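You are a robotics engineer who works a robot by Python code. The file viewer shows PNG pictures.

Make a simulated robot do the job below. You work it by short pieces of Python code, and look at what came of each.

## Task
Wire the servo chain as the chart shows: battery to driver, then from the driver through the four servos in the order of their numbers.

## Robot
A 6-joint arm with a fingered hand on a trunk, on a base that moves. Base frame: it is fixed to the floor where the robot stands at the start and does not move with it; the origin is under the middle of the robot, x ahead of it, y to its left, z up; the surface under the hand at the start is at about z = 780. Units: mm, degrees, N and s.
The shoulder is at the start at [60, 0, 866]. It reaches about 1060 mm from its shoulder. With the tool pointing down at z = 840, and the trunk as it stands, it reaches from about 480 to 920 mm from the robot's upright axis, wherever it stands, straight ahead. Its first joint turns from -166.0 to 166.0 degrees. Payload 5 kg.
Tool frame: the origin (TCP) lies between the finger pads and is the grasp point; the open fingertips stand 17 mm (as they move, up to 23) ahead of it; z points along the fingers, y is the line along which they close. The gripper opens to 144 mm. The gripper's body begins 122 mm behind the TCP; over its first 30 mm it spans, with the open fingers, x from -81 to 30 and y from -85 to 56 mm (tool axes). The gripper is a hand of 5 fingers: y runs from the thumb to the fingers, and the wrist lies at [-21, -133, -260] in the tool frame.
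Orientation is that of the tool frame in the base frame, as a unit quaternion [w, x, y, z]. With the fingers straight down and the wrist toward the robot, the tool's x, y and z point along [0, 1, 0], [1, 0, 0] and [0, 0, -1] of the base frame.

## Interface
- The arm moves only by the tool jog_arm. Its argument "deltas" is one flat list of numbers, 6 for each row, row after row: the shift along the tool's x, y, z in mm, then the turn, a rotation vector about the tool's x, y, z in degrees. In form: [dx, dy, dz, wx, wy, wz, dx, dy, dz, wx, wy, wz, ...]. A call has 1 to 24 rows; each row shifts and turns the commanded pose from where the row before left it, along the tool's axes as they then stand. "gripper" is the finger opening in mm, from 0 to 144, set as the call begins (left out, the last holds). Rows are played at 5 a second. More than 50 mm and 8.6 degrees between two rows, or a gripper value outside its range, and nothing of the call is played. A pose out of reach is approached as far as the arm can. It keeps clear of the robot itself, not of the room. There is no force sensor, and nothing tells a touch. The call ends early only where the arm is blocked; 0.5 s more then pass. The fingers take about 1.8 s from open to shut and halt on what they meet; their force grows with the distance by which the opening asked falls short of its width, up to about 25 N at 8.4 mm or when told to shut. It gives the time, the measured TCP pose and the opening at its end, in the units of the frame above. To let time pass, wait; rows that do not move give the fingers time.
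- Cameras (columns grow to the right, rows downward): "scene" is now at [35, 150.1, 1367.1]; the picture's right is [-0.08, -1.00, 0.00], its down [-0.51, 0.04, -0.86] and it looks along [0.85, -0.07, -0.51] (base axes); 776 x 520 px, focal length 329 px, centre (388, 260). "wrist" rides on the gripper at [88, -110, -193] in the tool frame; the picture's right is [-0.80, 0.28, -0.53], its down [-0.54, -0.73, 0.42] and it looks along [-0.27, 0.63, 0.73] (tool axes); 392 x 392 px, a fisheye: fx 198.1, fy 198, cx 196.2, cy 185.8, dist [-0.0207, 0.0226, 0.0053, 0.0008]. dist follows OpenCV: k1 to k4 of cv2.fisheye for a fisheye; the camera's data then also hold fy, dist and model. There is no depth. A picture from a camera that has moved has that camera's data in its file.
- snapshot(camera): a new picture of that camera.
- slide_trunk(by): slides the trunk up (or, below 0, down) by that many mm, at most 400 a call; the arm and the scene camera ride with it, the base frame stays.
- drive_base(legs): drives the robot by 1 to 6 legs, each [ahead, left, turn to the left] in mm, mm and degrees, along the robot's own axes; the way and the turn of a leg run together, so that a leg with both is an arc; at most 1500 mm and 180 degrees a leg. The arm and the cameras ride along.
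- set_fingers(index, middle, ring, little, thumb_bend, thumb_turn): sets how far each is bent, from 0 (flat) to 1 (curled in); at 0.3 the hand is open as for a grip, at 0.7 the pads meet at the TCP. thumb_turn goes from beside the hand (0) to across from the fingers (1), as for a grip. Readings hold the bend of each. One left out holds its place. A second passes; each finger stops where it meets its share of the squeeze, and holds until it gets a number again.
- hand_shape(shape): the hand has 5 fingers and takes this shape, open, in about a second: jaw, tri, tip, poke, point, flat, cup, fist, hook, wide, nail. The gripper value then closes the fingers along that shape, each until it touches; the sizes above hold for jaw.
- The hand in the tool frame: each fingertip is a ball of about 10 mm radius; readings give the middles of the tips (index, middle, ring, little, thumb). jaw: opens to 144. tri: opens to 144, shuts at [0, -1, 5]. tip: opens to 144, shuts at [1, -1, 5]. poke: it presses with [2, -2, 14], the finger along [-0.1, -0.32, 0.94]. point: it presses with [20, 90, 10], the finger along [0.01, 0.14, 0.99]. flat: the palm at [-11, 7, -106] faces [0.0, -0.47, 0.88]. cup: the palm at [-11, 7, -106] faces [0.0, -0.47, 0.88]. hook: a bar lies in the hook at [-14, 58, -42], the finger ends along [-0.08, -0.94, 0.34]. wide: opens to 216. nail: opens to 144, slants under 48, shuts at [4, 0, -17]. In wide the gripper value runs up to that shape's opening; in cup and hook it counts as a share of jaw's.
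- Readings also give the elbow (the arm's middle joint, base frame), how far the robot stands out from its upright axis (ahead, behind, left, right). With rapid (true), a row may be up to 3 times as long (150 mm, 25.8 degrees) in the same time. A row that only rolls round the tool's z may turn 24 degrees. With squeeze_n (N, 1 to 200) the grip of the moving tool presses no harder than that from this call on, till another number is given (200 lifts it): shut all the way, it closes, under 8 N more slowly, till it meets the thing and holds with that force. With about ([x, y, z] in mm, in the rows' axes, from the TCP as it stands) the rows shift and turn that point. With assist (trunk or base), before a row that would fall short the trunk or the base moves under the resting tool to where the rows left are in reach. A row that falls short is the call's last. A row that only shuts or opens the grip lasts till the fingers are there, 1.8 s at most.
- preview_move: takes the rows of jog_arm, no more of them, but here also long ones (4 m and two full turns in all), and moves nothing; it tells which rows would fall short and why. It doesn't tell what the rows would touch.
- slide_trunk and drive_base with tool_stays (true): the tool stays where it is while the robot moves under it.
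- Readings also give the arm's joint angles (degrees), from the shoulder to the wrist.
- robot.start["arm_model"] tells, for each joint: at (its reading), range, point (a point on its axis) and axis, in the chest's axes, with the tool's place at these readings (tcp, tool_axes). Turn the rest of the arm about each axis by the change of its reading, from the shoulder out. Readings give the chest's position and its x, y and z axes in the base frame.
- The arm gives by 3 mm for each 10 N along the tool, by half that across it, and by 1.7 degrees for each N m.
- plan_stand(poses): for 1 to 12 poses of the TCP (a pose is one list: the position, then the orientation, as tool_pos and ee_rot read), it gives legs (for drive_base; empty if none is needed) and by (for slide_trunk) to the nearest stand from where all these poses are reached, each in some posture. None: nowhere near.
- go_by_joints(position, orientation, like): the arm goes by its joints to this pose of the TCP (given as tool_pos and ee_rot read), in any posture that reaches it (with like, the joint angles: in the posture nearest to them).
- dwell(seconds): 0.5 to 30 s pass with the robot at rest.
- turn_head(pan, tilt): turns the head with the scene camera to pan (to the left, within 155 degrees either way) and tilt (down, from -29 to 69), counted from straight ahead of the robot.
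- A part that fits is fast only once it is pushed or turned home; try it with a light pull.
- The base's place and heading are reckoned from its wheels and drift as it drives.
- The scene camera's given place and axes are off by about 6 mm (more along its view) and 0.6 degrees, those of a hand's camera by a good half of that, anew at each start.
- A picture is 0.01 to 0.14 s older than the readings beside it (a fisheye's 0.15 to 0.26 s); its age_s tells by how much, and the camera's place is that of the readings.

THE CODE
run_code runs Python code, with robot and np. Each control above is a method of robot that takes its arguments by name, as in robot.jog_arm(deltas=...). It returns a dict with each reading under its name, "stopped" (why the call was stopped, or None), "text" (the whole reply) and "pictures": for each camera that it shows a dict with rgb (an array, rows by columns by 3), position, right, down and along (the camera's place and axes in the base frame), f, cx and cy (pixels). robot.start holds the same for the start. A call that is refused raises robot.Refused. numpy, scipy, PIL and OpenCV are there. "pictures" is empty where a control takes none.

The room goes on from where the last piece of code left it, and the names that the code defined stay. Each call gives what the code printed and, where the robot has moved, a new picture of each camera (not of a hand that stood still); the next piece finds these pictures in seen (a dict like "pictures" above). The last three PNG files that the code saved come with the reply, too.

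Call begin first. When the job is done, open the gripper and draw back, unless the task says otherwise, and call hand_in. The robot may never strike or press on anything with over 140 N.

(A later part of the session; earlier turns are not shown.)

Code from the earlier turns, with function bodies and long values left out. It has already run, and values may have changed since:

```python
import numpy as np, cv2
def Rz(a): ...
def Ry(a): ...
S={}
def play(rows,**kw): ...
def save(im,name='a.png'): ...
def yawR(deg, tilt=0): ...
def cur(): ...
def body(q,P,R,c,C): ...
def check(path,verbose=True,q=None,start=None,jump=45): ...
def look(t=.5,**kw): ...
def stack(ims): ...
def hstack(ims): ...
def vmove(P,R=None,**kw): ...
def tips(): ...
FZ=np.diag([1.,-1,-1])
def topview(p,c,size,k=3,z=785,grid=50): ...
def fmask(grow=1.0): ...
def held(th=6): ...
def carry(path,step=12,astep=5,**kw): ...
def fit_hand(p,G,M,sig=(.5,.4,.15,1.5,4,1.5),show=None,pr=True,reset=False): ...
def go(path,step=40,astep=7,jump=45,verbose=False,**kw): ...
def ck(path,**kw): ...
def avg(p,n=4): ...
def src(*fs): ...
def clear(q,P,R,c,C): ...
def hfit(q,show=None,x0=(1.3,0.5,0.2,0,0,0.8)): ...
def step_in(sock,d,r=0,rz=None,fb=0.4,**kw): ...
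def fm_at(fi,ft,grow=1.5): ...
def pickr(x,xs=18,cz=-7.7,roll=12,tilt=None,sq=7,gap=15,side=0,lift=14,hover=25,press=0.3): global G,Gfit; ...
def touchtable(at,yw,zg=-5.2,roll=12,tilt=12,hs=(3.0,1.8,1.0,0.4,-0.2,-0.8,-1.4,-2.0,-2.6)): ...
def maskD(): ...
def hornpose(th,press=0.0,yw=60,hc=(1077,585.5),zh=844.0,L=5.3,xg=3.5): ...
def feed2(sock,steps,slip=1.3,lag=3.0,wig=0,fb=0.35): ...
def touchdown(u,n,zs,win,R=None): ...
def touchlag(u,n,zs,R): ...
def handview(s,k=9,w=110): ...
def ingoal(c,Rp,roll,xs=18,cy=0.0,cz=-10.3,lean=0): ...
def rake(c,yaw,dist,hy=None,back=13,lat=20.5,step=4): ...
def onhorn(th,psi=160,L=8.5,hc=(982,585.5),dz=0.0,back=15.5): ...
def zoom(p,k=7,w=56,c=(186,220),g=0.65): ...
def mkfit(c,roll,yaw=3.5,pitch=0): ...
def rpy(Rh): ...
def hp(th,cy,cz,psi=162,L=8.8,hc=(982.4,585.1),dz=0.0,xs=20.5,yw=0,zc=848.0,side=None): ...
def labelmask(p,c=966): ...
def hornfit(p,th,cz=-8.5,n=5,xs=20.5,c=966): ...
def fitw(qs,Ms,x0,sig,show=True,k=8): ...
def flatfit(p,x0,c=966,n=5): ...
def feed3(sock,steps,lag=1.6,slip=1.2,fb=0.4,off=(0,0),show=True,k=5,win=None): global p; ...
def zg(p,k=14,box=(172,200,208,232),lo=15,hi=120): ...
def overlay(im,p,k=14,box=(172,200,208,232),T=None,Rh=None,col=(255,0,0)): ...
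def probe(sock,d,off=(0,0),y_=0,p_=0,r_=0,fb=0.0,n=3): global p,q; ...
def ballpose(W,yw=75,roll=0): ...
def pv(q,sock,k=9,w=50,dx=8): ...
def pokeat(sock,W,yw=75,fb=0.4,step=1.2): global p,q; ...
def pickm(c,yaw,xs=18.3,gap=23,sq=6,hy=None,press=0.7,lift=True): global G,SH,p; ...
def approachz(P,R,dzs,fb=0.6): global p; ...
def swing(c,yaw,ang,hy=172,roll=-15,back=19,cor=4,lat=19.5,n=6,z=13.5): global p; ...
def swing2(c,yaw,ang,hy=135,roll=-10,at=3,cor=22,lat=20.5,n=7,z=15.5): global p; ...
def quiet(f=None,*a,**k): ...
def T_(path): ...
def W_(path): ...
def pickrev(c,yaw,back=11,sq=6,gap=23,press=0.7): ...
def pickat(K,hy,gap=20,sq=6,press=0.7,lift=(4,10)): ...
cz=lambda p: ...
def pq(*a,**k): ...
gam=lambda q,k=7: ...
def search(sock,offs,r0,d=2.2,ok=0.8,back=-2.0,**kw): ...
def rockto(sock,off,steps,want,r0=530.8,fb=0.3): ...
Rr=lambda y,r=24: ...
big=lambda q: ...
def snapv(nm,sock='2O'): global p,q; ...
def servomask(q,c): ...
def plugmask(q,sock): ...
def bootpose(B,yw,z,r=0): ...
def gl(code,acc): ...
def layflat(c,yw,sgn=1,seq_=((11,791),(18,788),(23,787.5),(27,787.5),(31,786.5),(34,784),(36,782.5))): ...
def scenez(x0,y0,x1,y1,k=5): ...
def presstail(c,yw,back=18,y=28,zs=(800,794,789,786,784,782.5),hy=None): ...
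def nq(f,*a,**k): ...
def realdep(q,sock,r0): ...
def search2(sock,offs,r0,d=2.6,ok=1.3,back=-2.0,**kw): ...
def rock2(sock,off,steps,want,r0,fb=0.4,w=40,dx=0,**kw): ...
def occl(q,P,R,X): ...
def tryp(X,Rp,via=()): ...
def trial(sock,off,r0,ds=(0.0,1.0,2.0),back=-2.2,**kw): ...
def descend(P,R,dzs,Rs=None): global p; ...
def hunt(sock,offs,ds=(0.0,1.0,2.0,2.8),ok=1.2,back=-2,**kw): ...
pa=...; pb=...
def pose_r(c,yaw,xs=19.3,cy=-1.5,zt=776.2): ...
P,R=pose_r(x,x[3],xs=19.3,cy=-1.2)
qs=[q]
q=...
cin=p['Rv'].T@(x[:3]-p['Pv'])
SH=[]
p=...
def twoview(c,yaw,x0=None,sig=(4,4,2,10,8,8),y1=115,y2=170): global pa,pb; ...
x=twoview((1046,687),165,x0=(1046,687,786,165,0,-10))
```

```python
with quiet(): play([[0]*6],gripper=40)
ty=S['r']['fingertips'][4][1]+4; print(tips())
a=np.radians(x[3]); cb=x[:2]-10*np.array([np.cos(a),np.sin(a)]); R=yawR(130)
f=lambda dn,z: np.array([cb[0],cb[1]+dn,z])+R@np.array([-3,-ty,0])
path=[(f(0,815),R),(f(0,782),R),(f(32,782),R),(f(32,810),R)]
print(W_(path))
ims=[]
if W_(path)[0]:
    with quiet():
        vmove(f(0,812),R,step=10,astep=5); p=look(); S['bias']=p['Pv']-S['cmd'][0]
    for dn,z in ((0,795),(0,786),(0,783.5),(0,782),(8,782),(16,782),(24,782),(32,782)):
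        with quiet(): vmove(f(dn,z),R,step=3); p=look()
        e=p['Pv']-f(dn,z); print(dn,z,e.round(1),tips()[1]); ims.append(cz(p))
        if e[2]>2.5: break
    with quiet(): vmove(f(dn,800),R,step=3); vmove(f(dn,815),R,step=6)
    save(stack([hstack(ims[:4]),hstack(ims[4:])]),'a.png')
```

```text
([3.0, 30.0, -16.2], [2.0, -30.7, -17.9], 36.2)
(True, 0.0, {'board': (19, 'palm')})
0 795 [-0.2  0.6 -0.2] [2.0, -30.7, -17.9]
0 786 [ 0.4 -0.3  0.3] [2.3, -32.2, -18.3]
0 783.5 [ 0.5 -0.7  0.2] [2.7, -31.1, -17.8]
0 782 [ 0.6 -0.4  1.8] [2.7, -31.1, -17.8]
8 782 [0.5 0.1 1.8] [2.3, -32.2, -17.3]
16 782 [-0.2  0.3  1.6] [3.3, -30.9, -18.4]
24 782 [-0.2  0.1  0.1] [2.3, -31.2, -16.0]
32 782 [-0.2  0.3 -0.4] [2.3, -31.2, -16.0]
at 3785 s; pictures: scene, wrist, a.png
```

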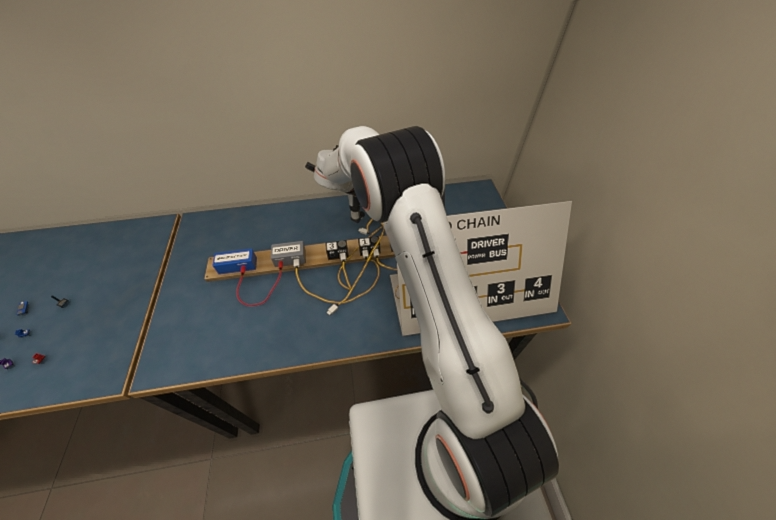

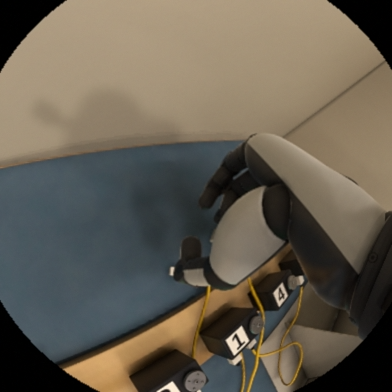

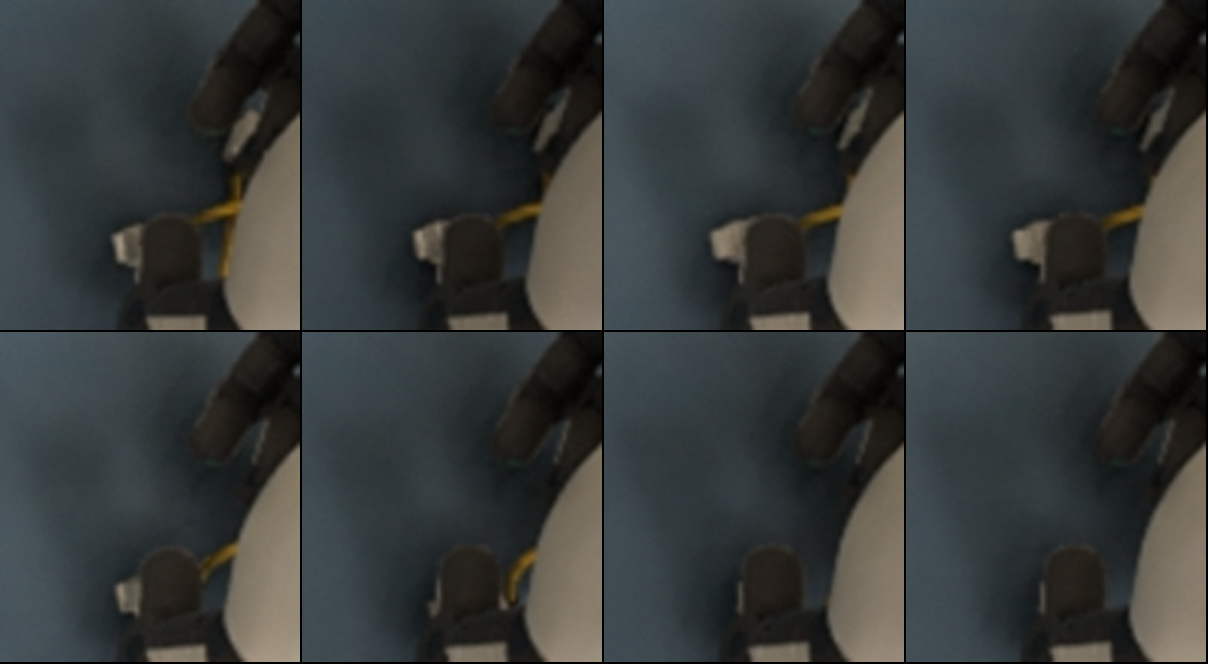

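```python
src(rake)
x=twoview((1046,680),165,x0=(1046,681,784,165,0,0))
save(topview(pb,(1070,670),(200,160),k=4,z=783,grid=20),'a.png')
```

```text
def rake (c, yaw, dist, hy=None, back=13, lat=20.5, step=4) :
    a=np.radians(yaw); ax=np.array((np.cos(a),np.sin(a),0)); rt=np.array((np.sin(a),-np.cos(a),0)); if_true hy ->L330; hy; L330:<(yaw-10)>; R=(yawR((yaw-10))@Rx(-15)); Bc=np.array((4.6, 0.4, 4.2)); W=(((np.array((c[0],c[1],0))-(back*ax))+(lat*rt))+(0,0,(ZT+13.0))); P=(W-(R@Bc)); if_true go([(((P+(0, 0, 20))-S['bias']),R)],step=15) ->L588; return None; L588:; p=st('hov'); S['bias']=(p['Pv']-S['cmd'][0]); vmove(P,R,step=3); p=st('down'); print('err',(p['Pv']-P).round(1)); if_false ((p['Pv'][2]-P[2])>2.5) ->L848; print('blocked'); rel((0, 0, 10)); return None; L848:; ims=[]; L898:<range(int((dist/15)))>; k=next(range(int((dist/15)))) else L1038; rel((-15*rt),step=step); p=st('rake'); ims.append(topview(p,(W-(rt*((15*k)+30)))[None:2],(90, 90),k=3.5,z=785)); goto L898; L1038:; save(hstack(ims),'a.png'); return p
[1044.18  679.4   787.49  135.32   -8.39   15.77] cost 2541.5 1087
[1047.03  679.79  785.02  121.33   -2.13   -2.31] cost 456.0 1104
True
at 3790 s; pictures: scene, wrist, f.png, a.png
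```

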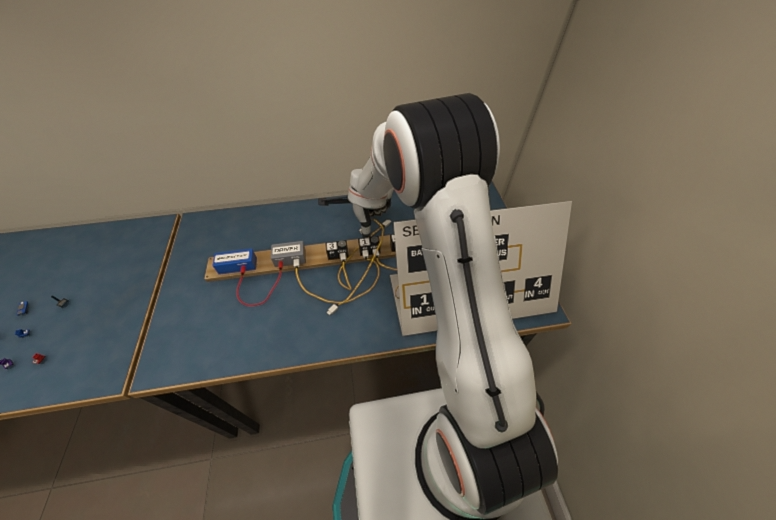

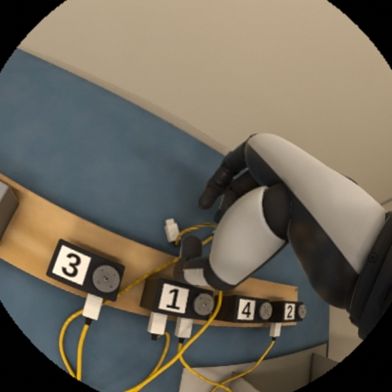

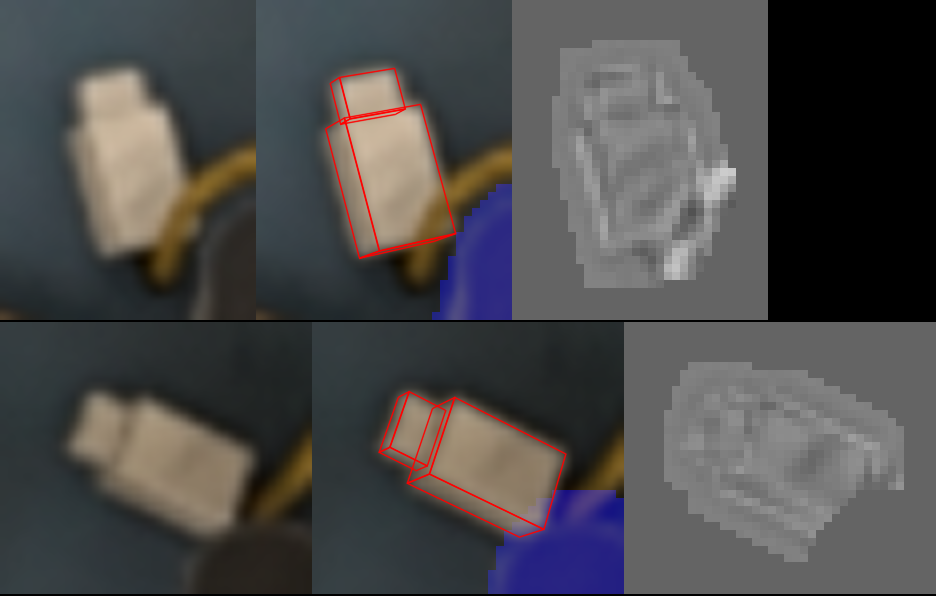

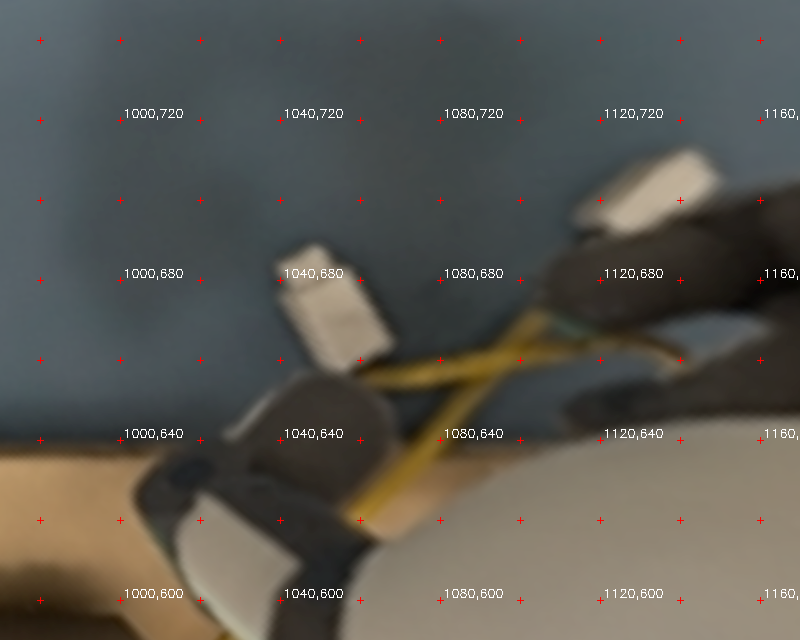

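```python
src(clear)
for hy in (95,100,105,110,115,120):
    a=np.radians(x[3]); R=yawR(hy)
    K=np.array([x[0],x[1],783.1])-(16-4.5)*np.array([np.cos(a),np.sin(a),0]); P=K-R@np.array([4.5,-1,-7.8])
    print(hy,P.round(1),'knuckle n',(P+R@np.array([0,-60,-20])).round(),W_([(P+[0,0,30]-S['bias'],R),(P-S['bias'],R)]))
print(S['r']['fingertips'])
```

```text
def clear (q, P, R, c, C) :
    sp=body(q,P,R,c,C); L72:<sp>; s_=next(sp) else L90; goto L72; L90:<s_[0]>; s_[0]; s_=np.array; X=?(s_); L152:<sp>; s_=next(sp) else L170; goto L152; L170:<s_[1]>; s_[1]; s_=np.array; rr=?(s_); L294:<BOX>; b=next(BOX) else L328; goto L294; L328:<boxd(*[X]+*b,**)>; boxd(*[X]+*b,**); b=np.minimum.reduce; D=?(table=dict,board=boxd(X,(-900, 260, 740),(1570, 890, 780))(b),wall=(858-X[(None:None,1)]),rwall=(1555-X[(None:None,0)]),chart=chartd(X)); L458:<D.items()>; _=next(D.items()) else L594; k=_0; v=_1; MAP_ADD; goto L458; L594:; (int((v-rr).min()),sp[int((v-rr).argmin())][2]); v=k; k={}; return k; SWAP; v; SWAP; s_=?; RERAISE; SWAP; SWAP; s_=?; RERAISE; SWAP; SWAP; b=?; RERAISE; SWAP; SWAP; v=?; k=?; RERAISE
95 [1054.4  665.6  775.3] knuckle n [995. 660. 795.] (False, 0.0, {'board': (-14, 'knuckles')})
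100 [1054.8  665.7  775.3] knuckle n [996. 655. 795.] (False, 0.0, {'board': (-12, 'knuckles')})
105 [1055.1  665.9  775.3] knuckle n [997. 650. 795.] (False, 0.0, {'board': (-10, 'palm')})
110 [1055.5  666.1  775.3] knuckle n [999. 646. 795.] (False, 0.0, {'board': (-9, 'palm')})
115 [1055.8  666.3  775.3] knuckle n [1001.  641.  795.] (False, 0.0, {'board': (-8, 'palm')})
120 [1056.1  666.6  775.3] knuckle n [1004.  637.  795.] (False, 0.0, {'board': (-7, 'palm')})
[[3.0, 30.0, -16.2], [-13.2, -4.8, -66.6], [-35.3, -9.3, -77.4], [-52.4, -11.6, -88.0], [3.7, -29.2, -18.1]]
at 3790 s; pictures: none, as the robot has not moved
```

```python
src(body)
for hy in (105,112,119):
  for ln in (10,15,20,25):
    P,R=ingoal((x[0],x[1],783.1),Rz(hy),0,xs=16,cy=-1,cz=-8.0,lean=ln)
    print(hy,ln,P.round(1),'knuckle',(P+R@np.array([0,-60,-20])).round(),W_([(P+[0,0,30]-S['bias'],R),(P-S['bias'],R)]))
```

```text
def body (q, P, R, c, C) :
    _=fk(q,True); _0; _=_1; pts=_2; L52:<pts>; x=next(pts) else L74; goto L52; L74:<(c+(C@x))>; (c+(C@x)); pts=x; x=?; sp=[]; seg=<L50:<np.linspace(0,1,n)>; t=next(np.linspace(0,1,n)) else L114; sp.append(((a+((b-a)*t)),r,nm)); goto L50; L114:; return None>; seg(pts[1],pts[3],75,5,'upper'); seg(pts[3],pts[4],65,3,'fore'); seg(pts[4],pts[5],52,5,'fore'); seg(pts[5],pts[6],50,3,'wrist'); T=<return (P+(R@np.array(v,float)))>; seg(pts[6],T((-21, -75, -184)),45,4,'flange'); seg(T((-21, -70, -170)),T((-25, 0, -95)),55,3,'palm'); sp.append((T((-28, 25, -80)),52,'knuckles')); sp.append((T(CAMP),28,'cam')); sp.append((T(((CAMP+np.array((-21, -100, -215)))/2)),22,'cam')); return sp; SWAP; SWAP; x=?; RERAISE
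105 10 [1052.5  663.3  775.9] knuckle [994. 651. 796.] (False, 0.0, {'board': (2, 'knuckles')})
105 15 [1052.6  662.7  776.4] knuckle [993. 652. 796.] (True, 0.0, {'board': (8, 'knuckles')})
105 20 [1052.8  662.2  777. ] knuckle [993. 653. 796.] (True, 0.0, {'board': (15, 'knuckles')})
105 25 [1052.9  661.7  777.5] knuckle [993. 654. 796.] (True, 0.0, {'board': (22, 'knuckles')})
112 10 [1054.4  664.1  775.9] knuckle [998. 645. 796.] (False, 0.0, {'board': (4, 'palm')})
112 15 [1054.7  663.5  776.4] knuckle [997. 646. 796.] (True, 0.0, {'board': (11, 'palm')})
112 20 [1054.9  663.   777. ] knuckle [997. 647. 796.] (True, 0.0, {'board': (18, 'palm')})
112 25 [1055.1  662.5  777.5] knuckle [996. 648. 796.] (True, 0.0, {'board': (24, 'palm')})
119 10 [1056.3  665.1  775.9] knuckle [1002.  639.  796.] (False, 0.0, {'board': (5, 'palm')})
119 15 [1056.6  664.6  776.4] knuckle [1002.  640.  796.] (True, 0.0, {'board': (12, 'palm')})
119 20 [1056.9  664.1  777. ] knuckle [1001.  641.  796.] (True, 0.0, {'board': (18, 'palm')})
119 25 [1057.1  663.7  777.5] knuckle [1001.  642.  796.] (True, 0.0, {})
at 3790 s; pictures: none, as the robot has not moved
```

```python
a=np.radians(x[3]); K=np.array([x[0],x[1],783.1])-12.5*np.array([np.cos(a),np.sin(a),0])
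def leanpose(K,hy,ln):
    R=Rz(hy)@Ry(ln)@FZ.T
    return np.array(K,float)-R@np.array([4,-1,-8.0]),R
P,R=leanpose(K,106,18); print(P,W_([(P+[0,0,40]-S['bias'],R),(P-S['bias'],R)]))
ims=[]
with quiet():
    vmove(P+[0,0,40],R,step=8,astep=4,gripper=27,squeeze_n=200); p=look(); S['bias']=p['Pv']-S['cmd'][0]
for dz in (22,12,6,3,1,0):
    with quiet(): vmove(P+[0,0,dz],R,step=3); p=look()
    e=p['Pv']-P-[0,0,dz]; print(dz,e.round(1),p['nf'],tips()); ims.append(cz(p))
    if dz<10 and e[2]>1.8: break
    S['bias']=S['bias']+0.7*np.clip(e,-2,2)*np.array([1,1,1 if dz>10 else 0])
save(stack([hstack(ims[:3]),hstack(ims[3:])]),'a.png')
```

```text
[1056.21748943  663.36050305  776.72761585] (True, 0.0, {'board': (14, 'knuckles')})
22 [ 0.9 -0.8 -1.6] 1 ([3.4, 23.7, -16.4], [2.9, -24.9, -17.6], 26.7)
12 [0.2 1.5 1.2] 1 ([3.4, 23.7, -16.4], [2.9, -24.9, -17.6], 26.7)
6 [ 0.1  0.1 -0. ] 1 ([3.4, 23.7, -16.4], [2.9, -24.9, -17.6], 26.7)
3 [0.3 0.7 0.9] 1 ([3.4, 23.7, -16.4], [2.9, -24.9, -17.6], 26.7)
1 [-0.8 -1.7 -0. ] 1 ([3.4, 23.7, -16.4], [2.9, -24.9, -17.6], 26.6)
0 [0.3 0.6 0.9] 1 ([3.2, 23.5, -15.3], [2.9, -24.9, -17.6], 26.8)
at 3803 s; pictures: scene, wrist, a.png
```

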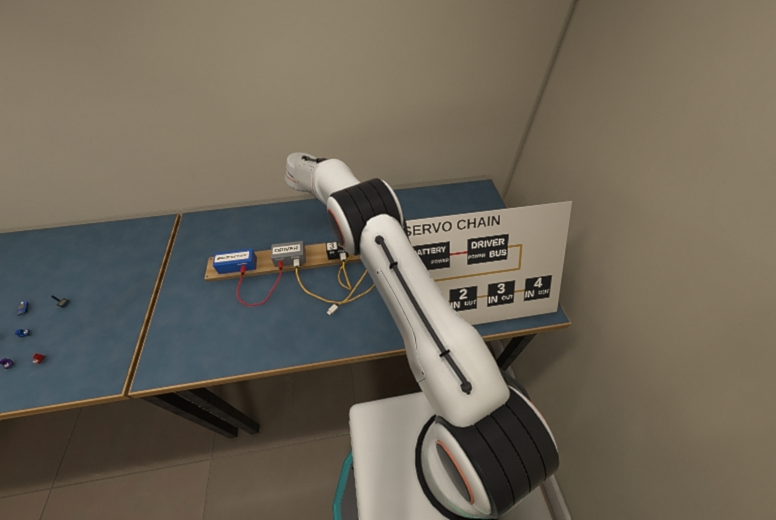

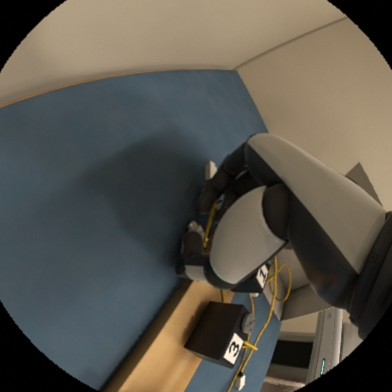

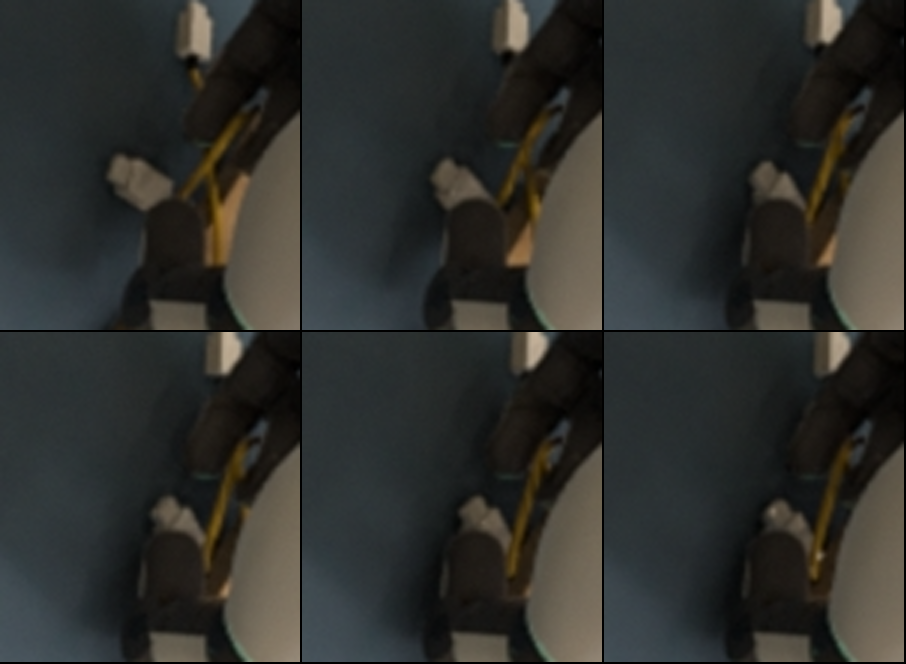

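```python
q=avg(p,5)
im=q['rgb'][185:285,150:250].astype(float); im=(255*(im/140).clip(0,1)**0.7).astype(np.uint8)
im=cv2.resize(im,None,fx=8,fy=8,interpolation=cv2.INTER_CUBIC)
save(hstack([im,topview(q,(1056,665),(80,80),k=10,z=785,grid=10)]),'a.png')
```

```text
at 3803 s; pictures: a.png
```

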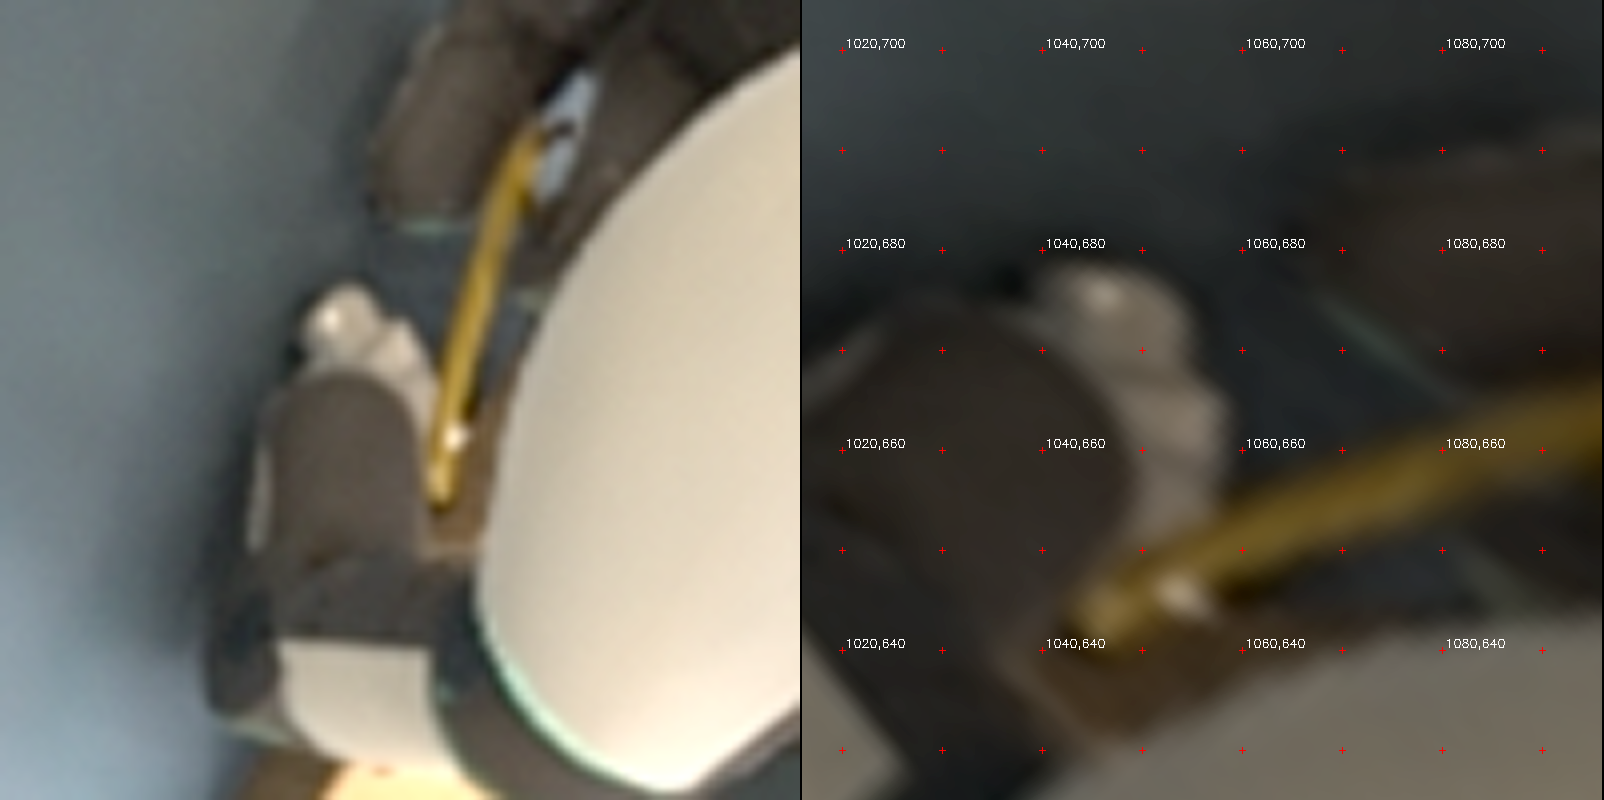

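```python
def zoom(q,k=6,top=140):
    im=q['rgb'][185:275,155:245].astype(float); im=(255*(im/top).clip(0,1)**0.7).astype(np.uint8)
    return cv2.resize(im,None,fx=k,fy=k,interpolation=cv2.INTER_CUBIC)
ims=[]
with quiet():
    vmove(P+[-2,-2.5,0],R,step=1.5)
    play([[0]*6],gripper=0,squeeze_n=5); p=look()
print(tips()); ims.append(zoom(avg(p,3)))
if held(5):
    with quiet():
        vmove(P+[-2,5,4],R,step=3); p=look()
    print(tips()); ims.append(zoom(avg(p,3)))
save(hstack(ims),'a.png')
```

```text
([5.2, 14.6, -15.9], [3.3, -17.7, -18.2], 11.6)
([4.9, 13.9, -17.1], [2.3, -16.3, -18.4], 9.7)
at 3808 s; pictures: scene, wrist, a.png
```

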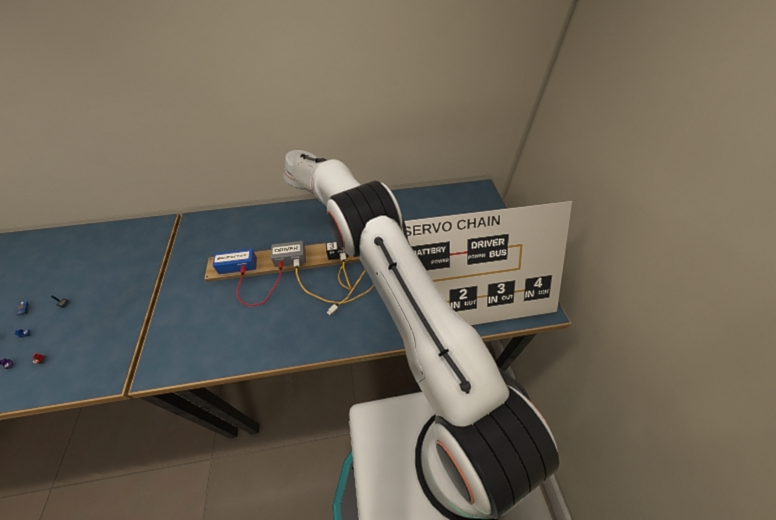

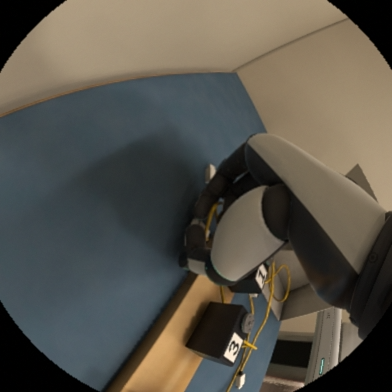

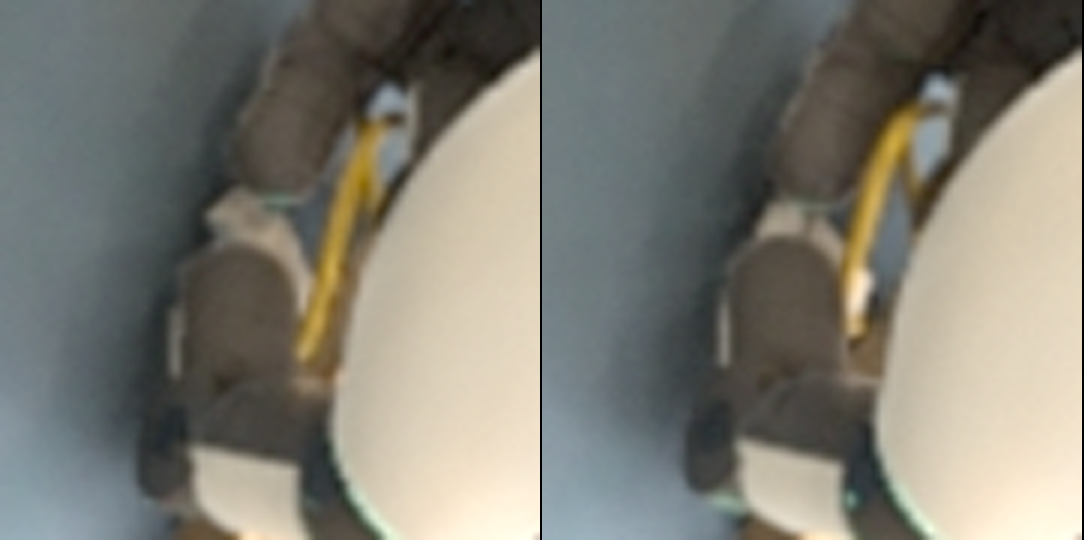

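```python
ims=[]
for d in ((-3,11,2),(-5,20,2),(-9,32,2)):
    with quiet():
        vmove(P+d,R,step=3); p=look()
    print(d,(p['Pv']-P-d).round(1),tips()); ims.append(zoom(avg(p,3),k=5))
    if not held(4): break
save(hstack(ims),'a.png')
```

```text
(-3, 11, 2) [-0.3  1.   0.7] ([4.9, 13.9, -17.1], [2.3, -16.3, -18.4], 9.7)
(-5, 20, 2) [-0.5 -0.2 -0.6] ([5.4, 14.3, -16.1], [2.3, -16.3, -18.4], 9.7)
(-9, 32, 2) [-1.6  0.2  1. ] ([5.4, 14.3, -16.1], [2.3, -16.3, -18.4], 9.7)
at 3813 s; pictures: scene, wrist, a.png
```

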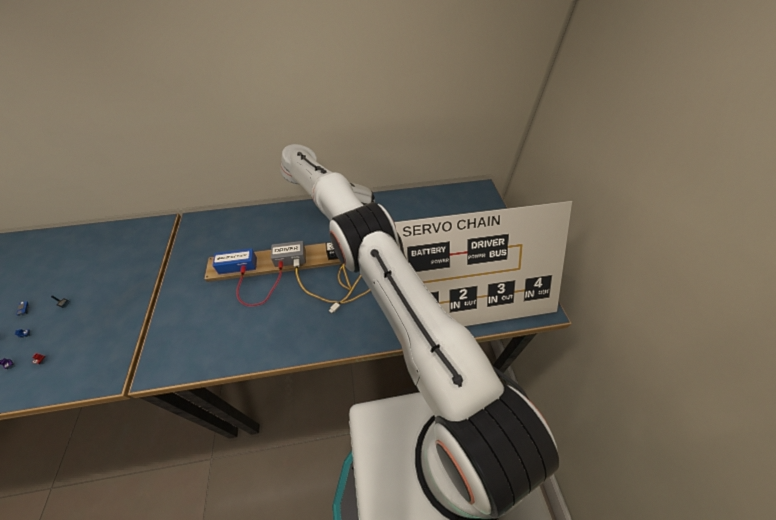

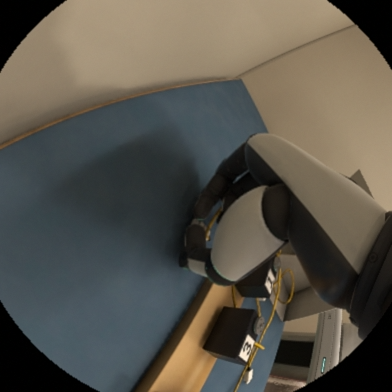

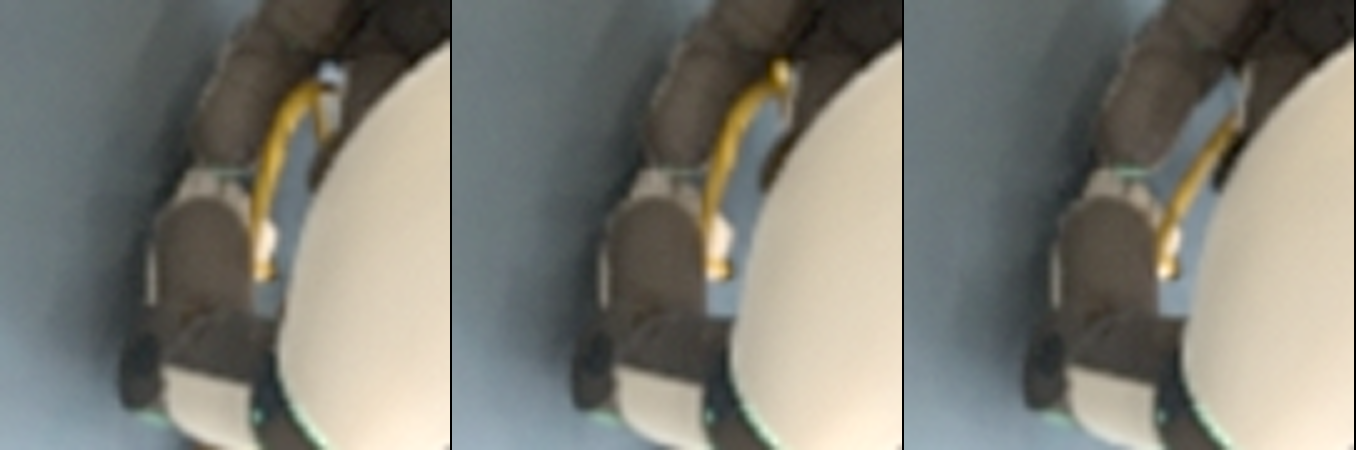

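```python
ims=[]
for K_,hy,ln in (((1036,712,785),112,12),((1026,726,784.5),120,6),((1016,738,784),128,0)):
    P,R=leanpose(K_,hy,ln)
    ok=carry([(P,R)],step=4,astep=2.5)
    with quiet(): p=look()
    print(ok,(p['Pv']-P).round(1),p['nf'],tips()); ims.append(zoom(avg(p,3),k=5))
    if not ok: break
save(hstack(ims),'a.png')
```

```text
!! off [-8.9 -1.3  0.4] None
True [-1.7  0.5  1.4] 2 ([5.4, 14.3, -16.1], [2.3, -16.3, -18.4], 9.7)
!! off [-8.3 -3.7 -0.9] None
True [-1.2  0.3  1.1] 2 ([5.4, 14.3, -16.1], [2.3, -16.3, -18.4], 9.9)
!! off [-8.  -3.9 -0.5] None
True [-1.2 -1.1  1.3] 2 ([5.1, 13.8, -17.9], [2.3, -16.3, -18.4], 9.9)
at 3819 s; pictures: scene, wrist, a.png
```

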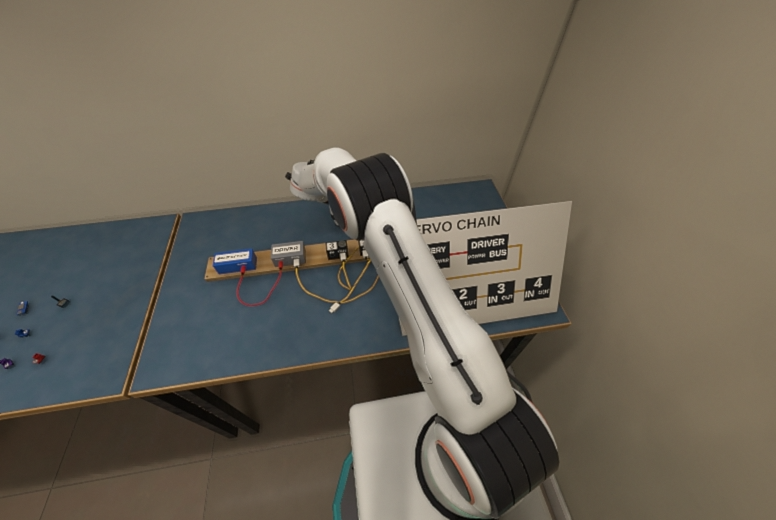

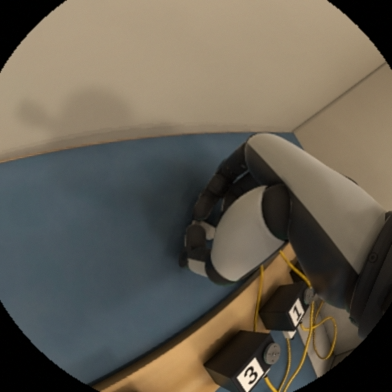

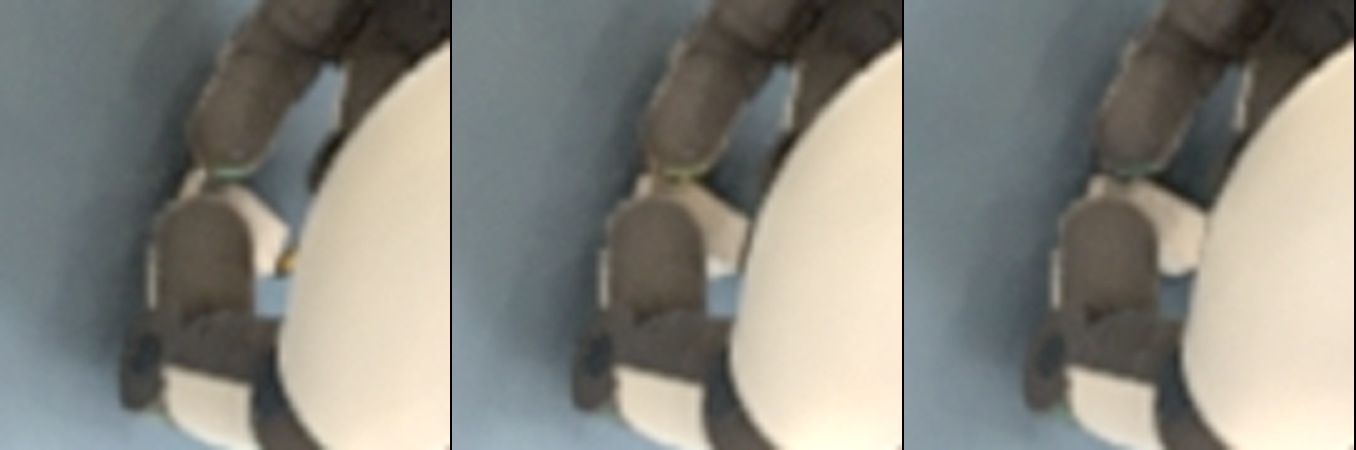

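```python
with quiet():
    play([[0]*6],gripper=16,squeeze_n=5); play([[0]*6],gripper=32,squeeze_n=200)
    vmove(P+[0,0,14],R,step=3); vmove(P+[10,-22,42],R,step=8,gripper=45); p=look()
save(topview(avg(p,3),(1030,700),(160,160),k=5,z=784,grid=20),'a.png')
```

```text
at 3825 s; pictures: scene, wrist, a.png
```

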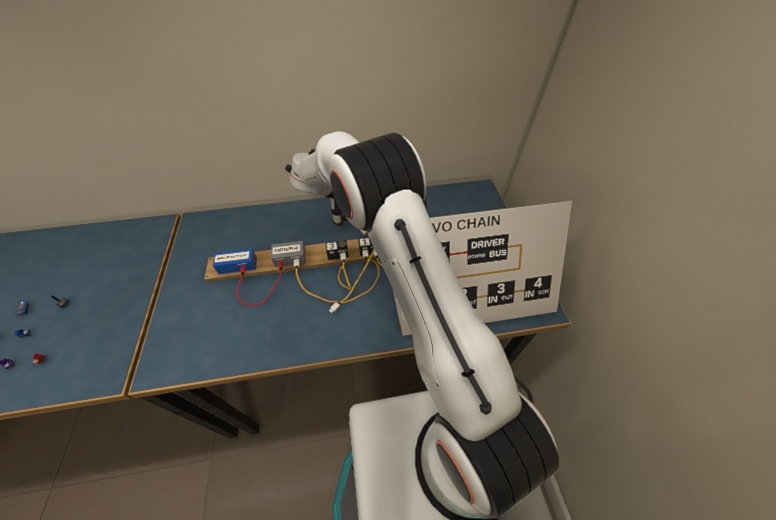

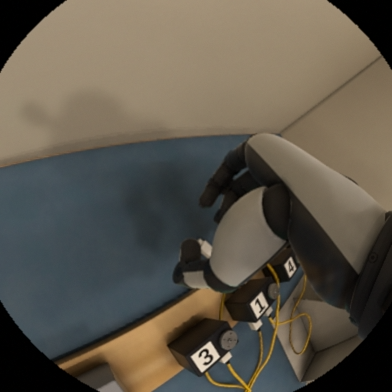

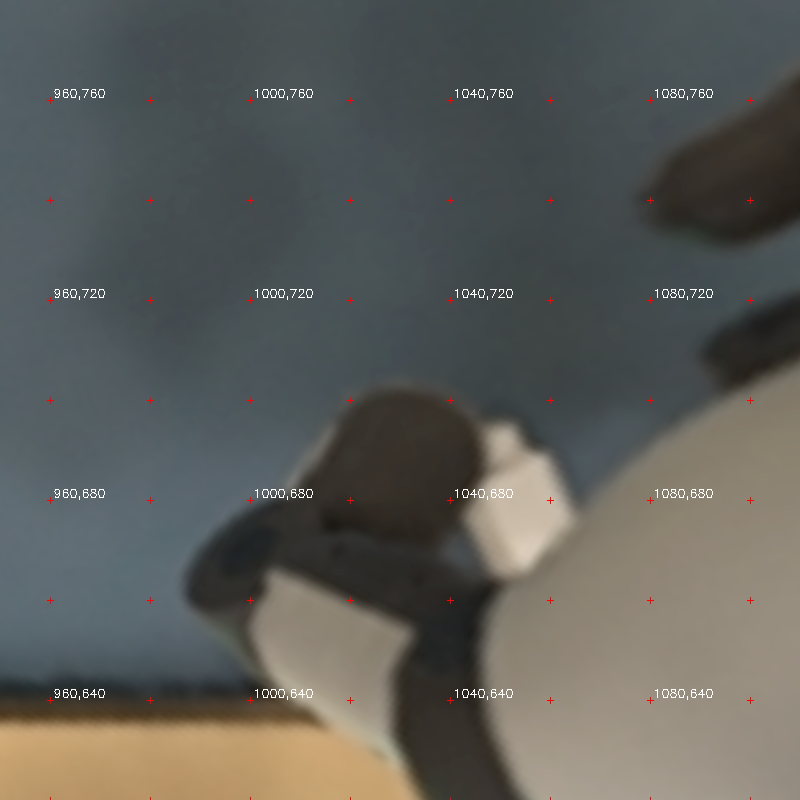

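```python
with quiet():
    ok=go([(np.array([1030,716,880])-S['bias'],yawR(128)),(np.array([1150,660,900])-S['bias'],yawR(150))],step=20,astep=6)
    p=look()
print(ok)
q=avg(p,4)
save(big(q) if False else cv2.resize(q['rgb'][120:392,60:332],None,fx=4,fy=4,interpolation=cv2.INTER_CUBIC),'a.png')
```

```text
True
at 3828 s; pictures: scene, wrist, a.png
```

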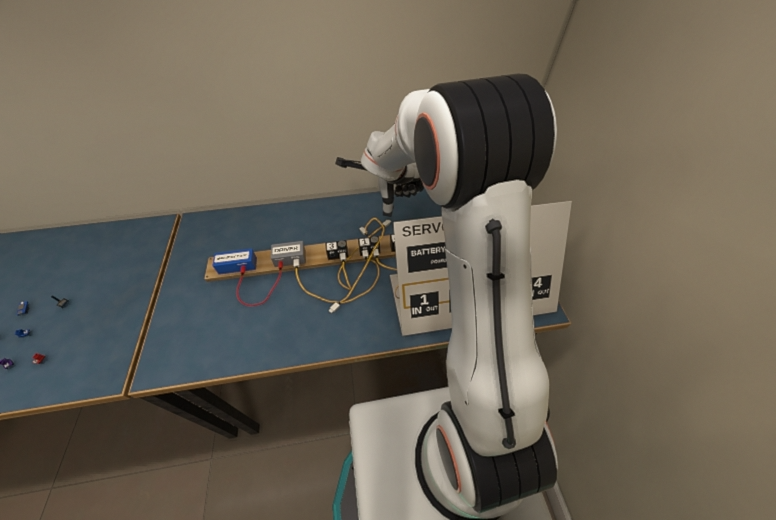

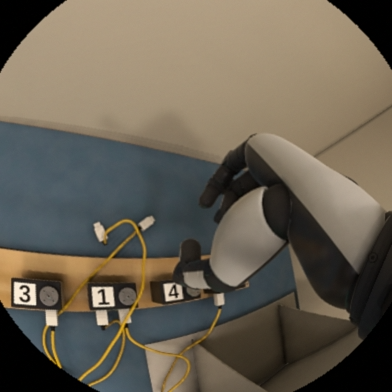

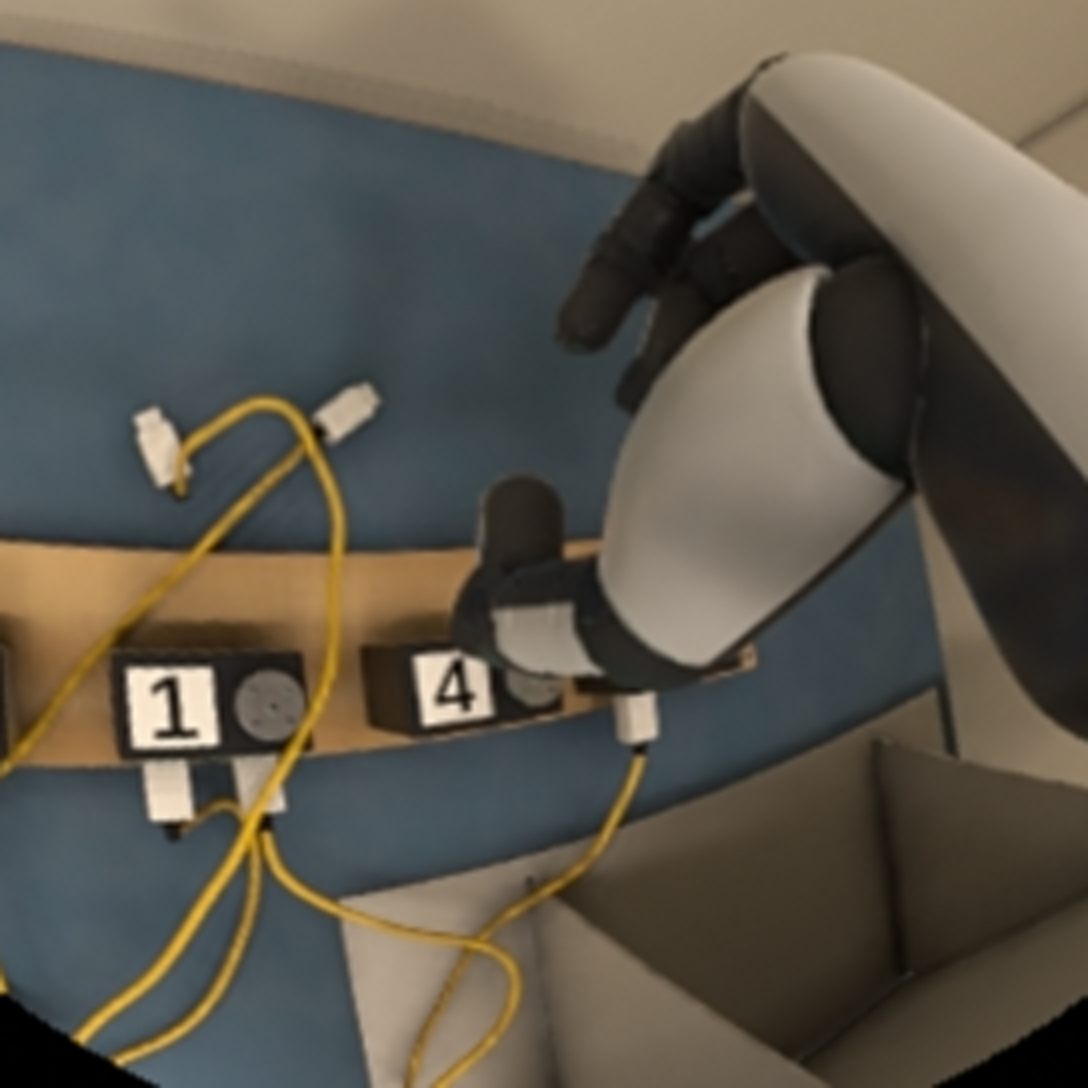

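```python
path=[(np.array([1000,640,930]),yawR(150)),(np.array([960,520,920]),yawR(165)),(np.array([965,430,860]),yawR(190))]
print(W_(path))
with quiet():
    ok=go(path,step=30,astep=6); p=look()
print(ok,p['nf'],p['Pv'].round(1))
q=avg(p,4)
save(topview(q,(960,460),(240,240),k=4,z=784,grid=20),'a.png')
```

```text
(True, 0.0, {})
True 5 [963.5 426.2 859.4]
at 3833 s; pictures: scene, wrist, a.png
```

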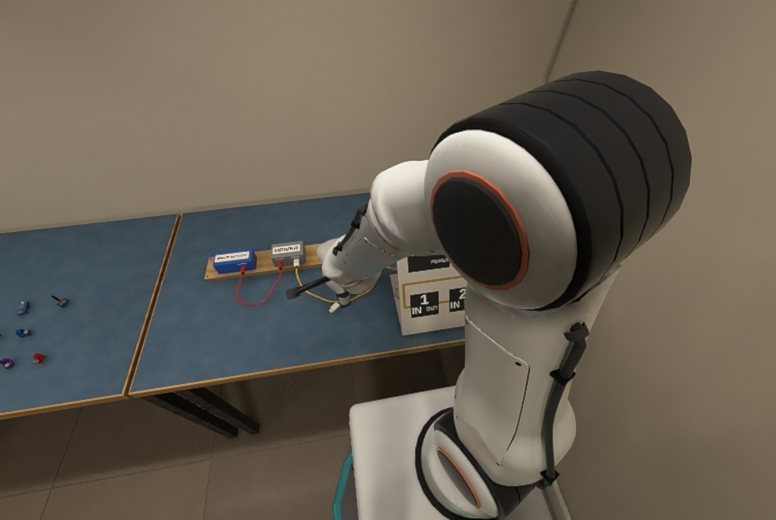

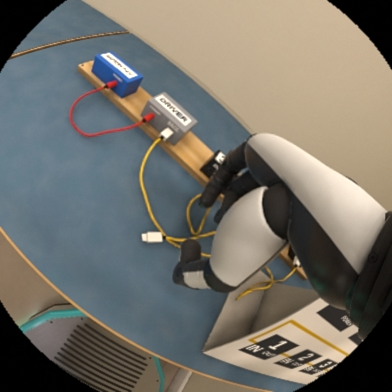

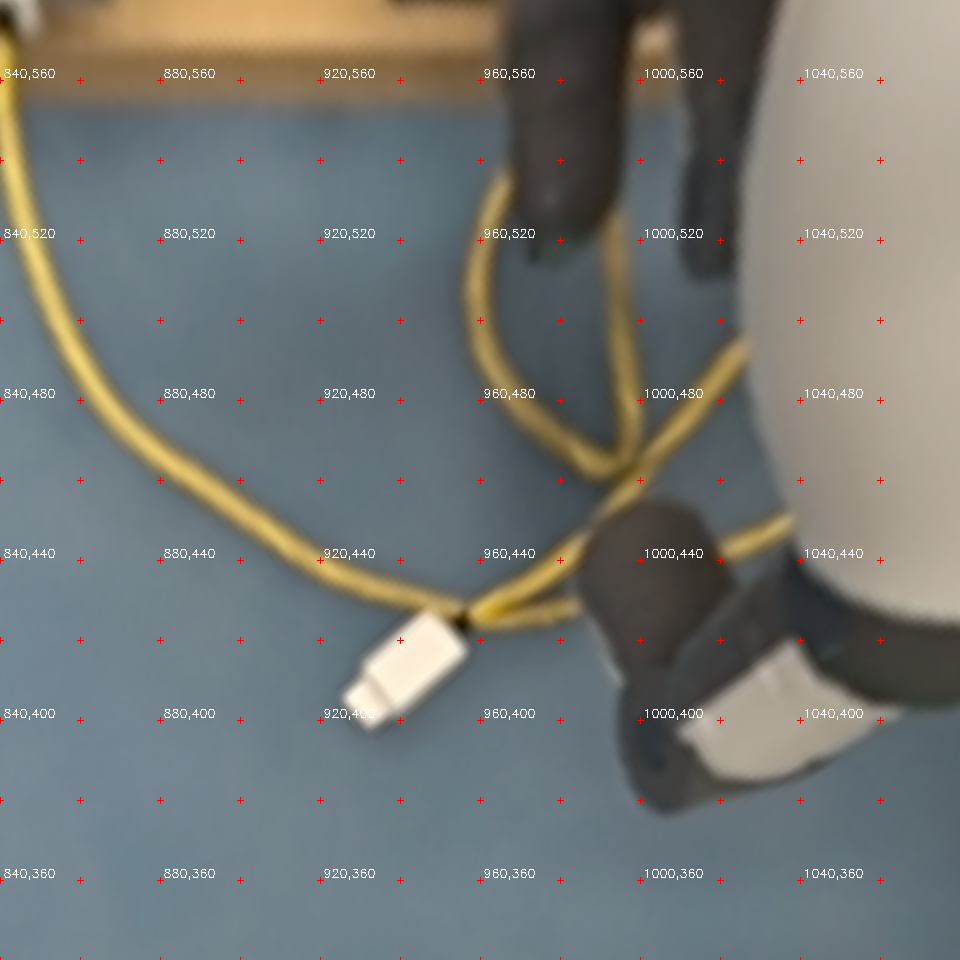

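```python
def twoview(c,yaw,x0=None,sig=(4,4,2,10,8,8),dys=(-52,0),z=818):
    global pa,pb
    qs=[]
    for dy in dys:
        R=yawR(yaw+dy); P=np.array([c[0],c[1],z])-R@np.array([20,4,0])
        with quiet():
            ok=go([(P-S['bias'],R)],step=15,astep=5)
        if not ok: print('refused',dy,W_([(P-S['bias'],R)])); continue
        with quiet(): qs.append(avg(look(),4))
    pa,pb=qs[-1],qs[0]
    if x0 is None: x0=(c[0],c[1],784,yaw,0,0)
    x,ims=fitw(qs,[fmask(2)]*len(qs),x0,sig)
    x,ims=fitw(qs,[fmask(2)]*len(qs),x,sig)
    save(stack(ims),'f.png')
    return x
with quiet(): play([[0]*6],gripper=40)
x=twoview((935,407),222,z=826)
```

```text
refused 0 (False, 40.7, {})
[934.69 406.78 784.27 221.14   2.08   0.55] cost 357.0 553
[934.69 406.77 784.27 221.14   2.14   0.56] cost 356.9 553
at 3836 s; pictures: scene, wrist, f.png
```

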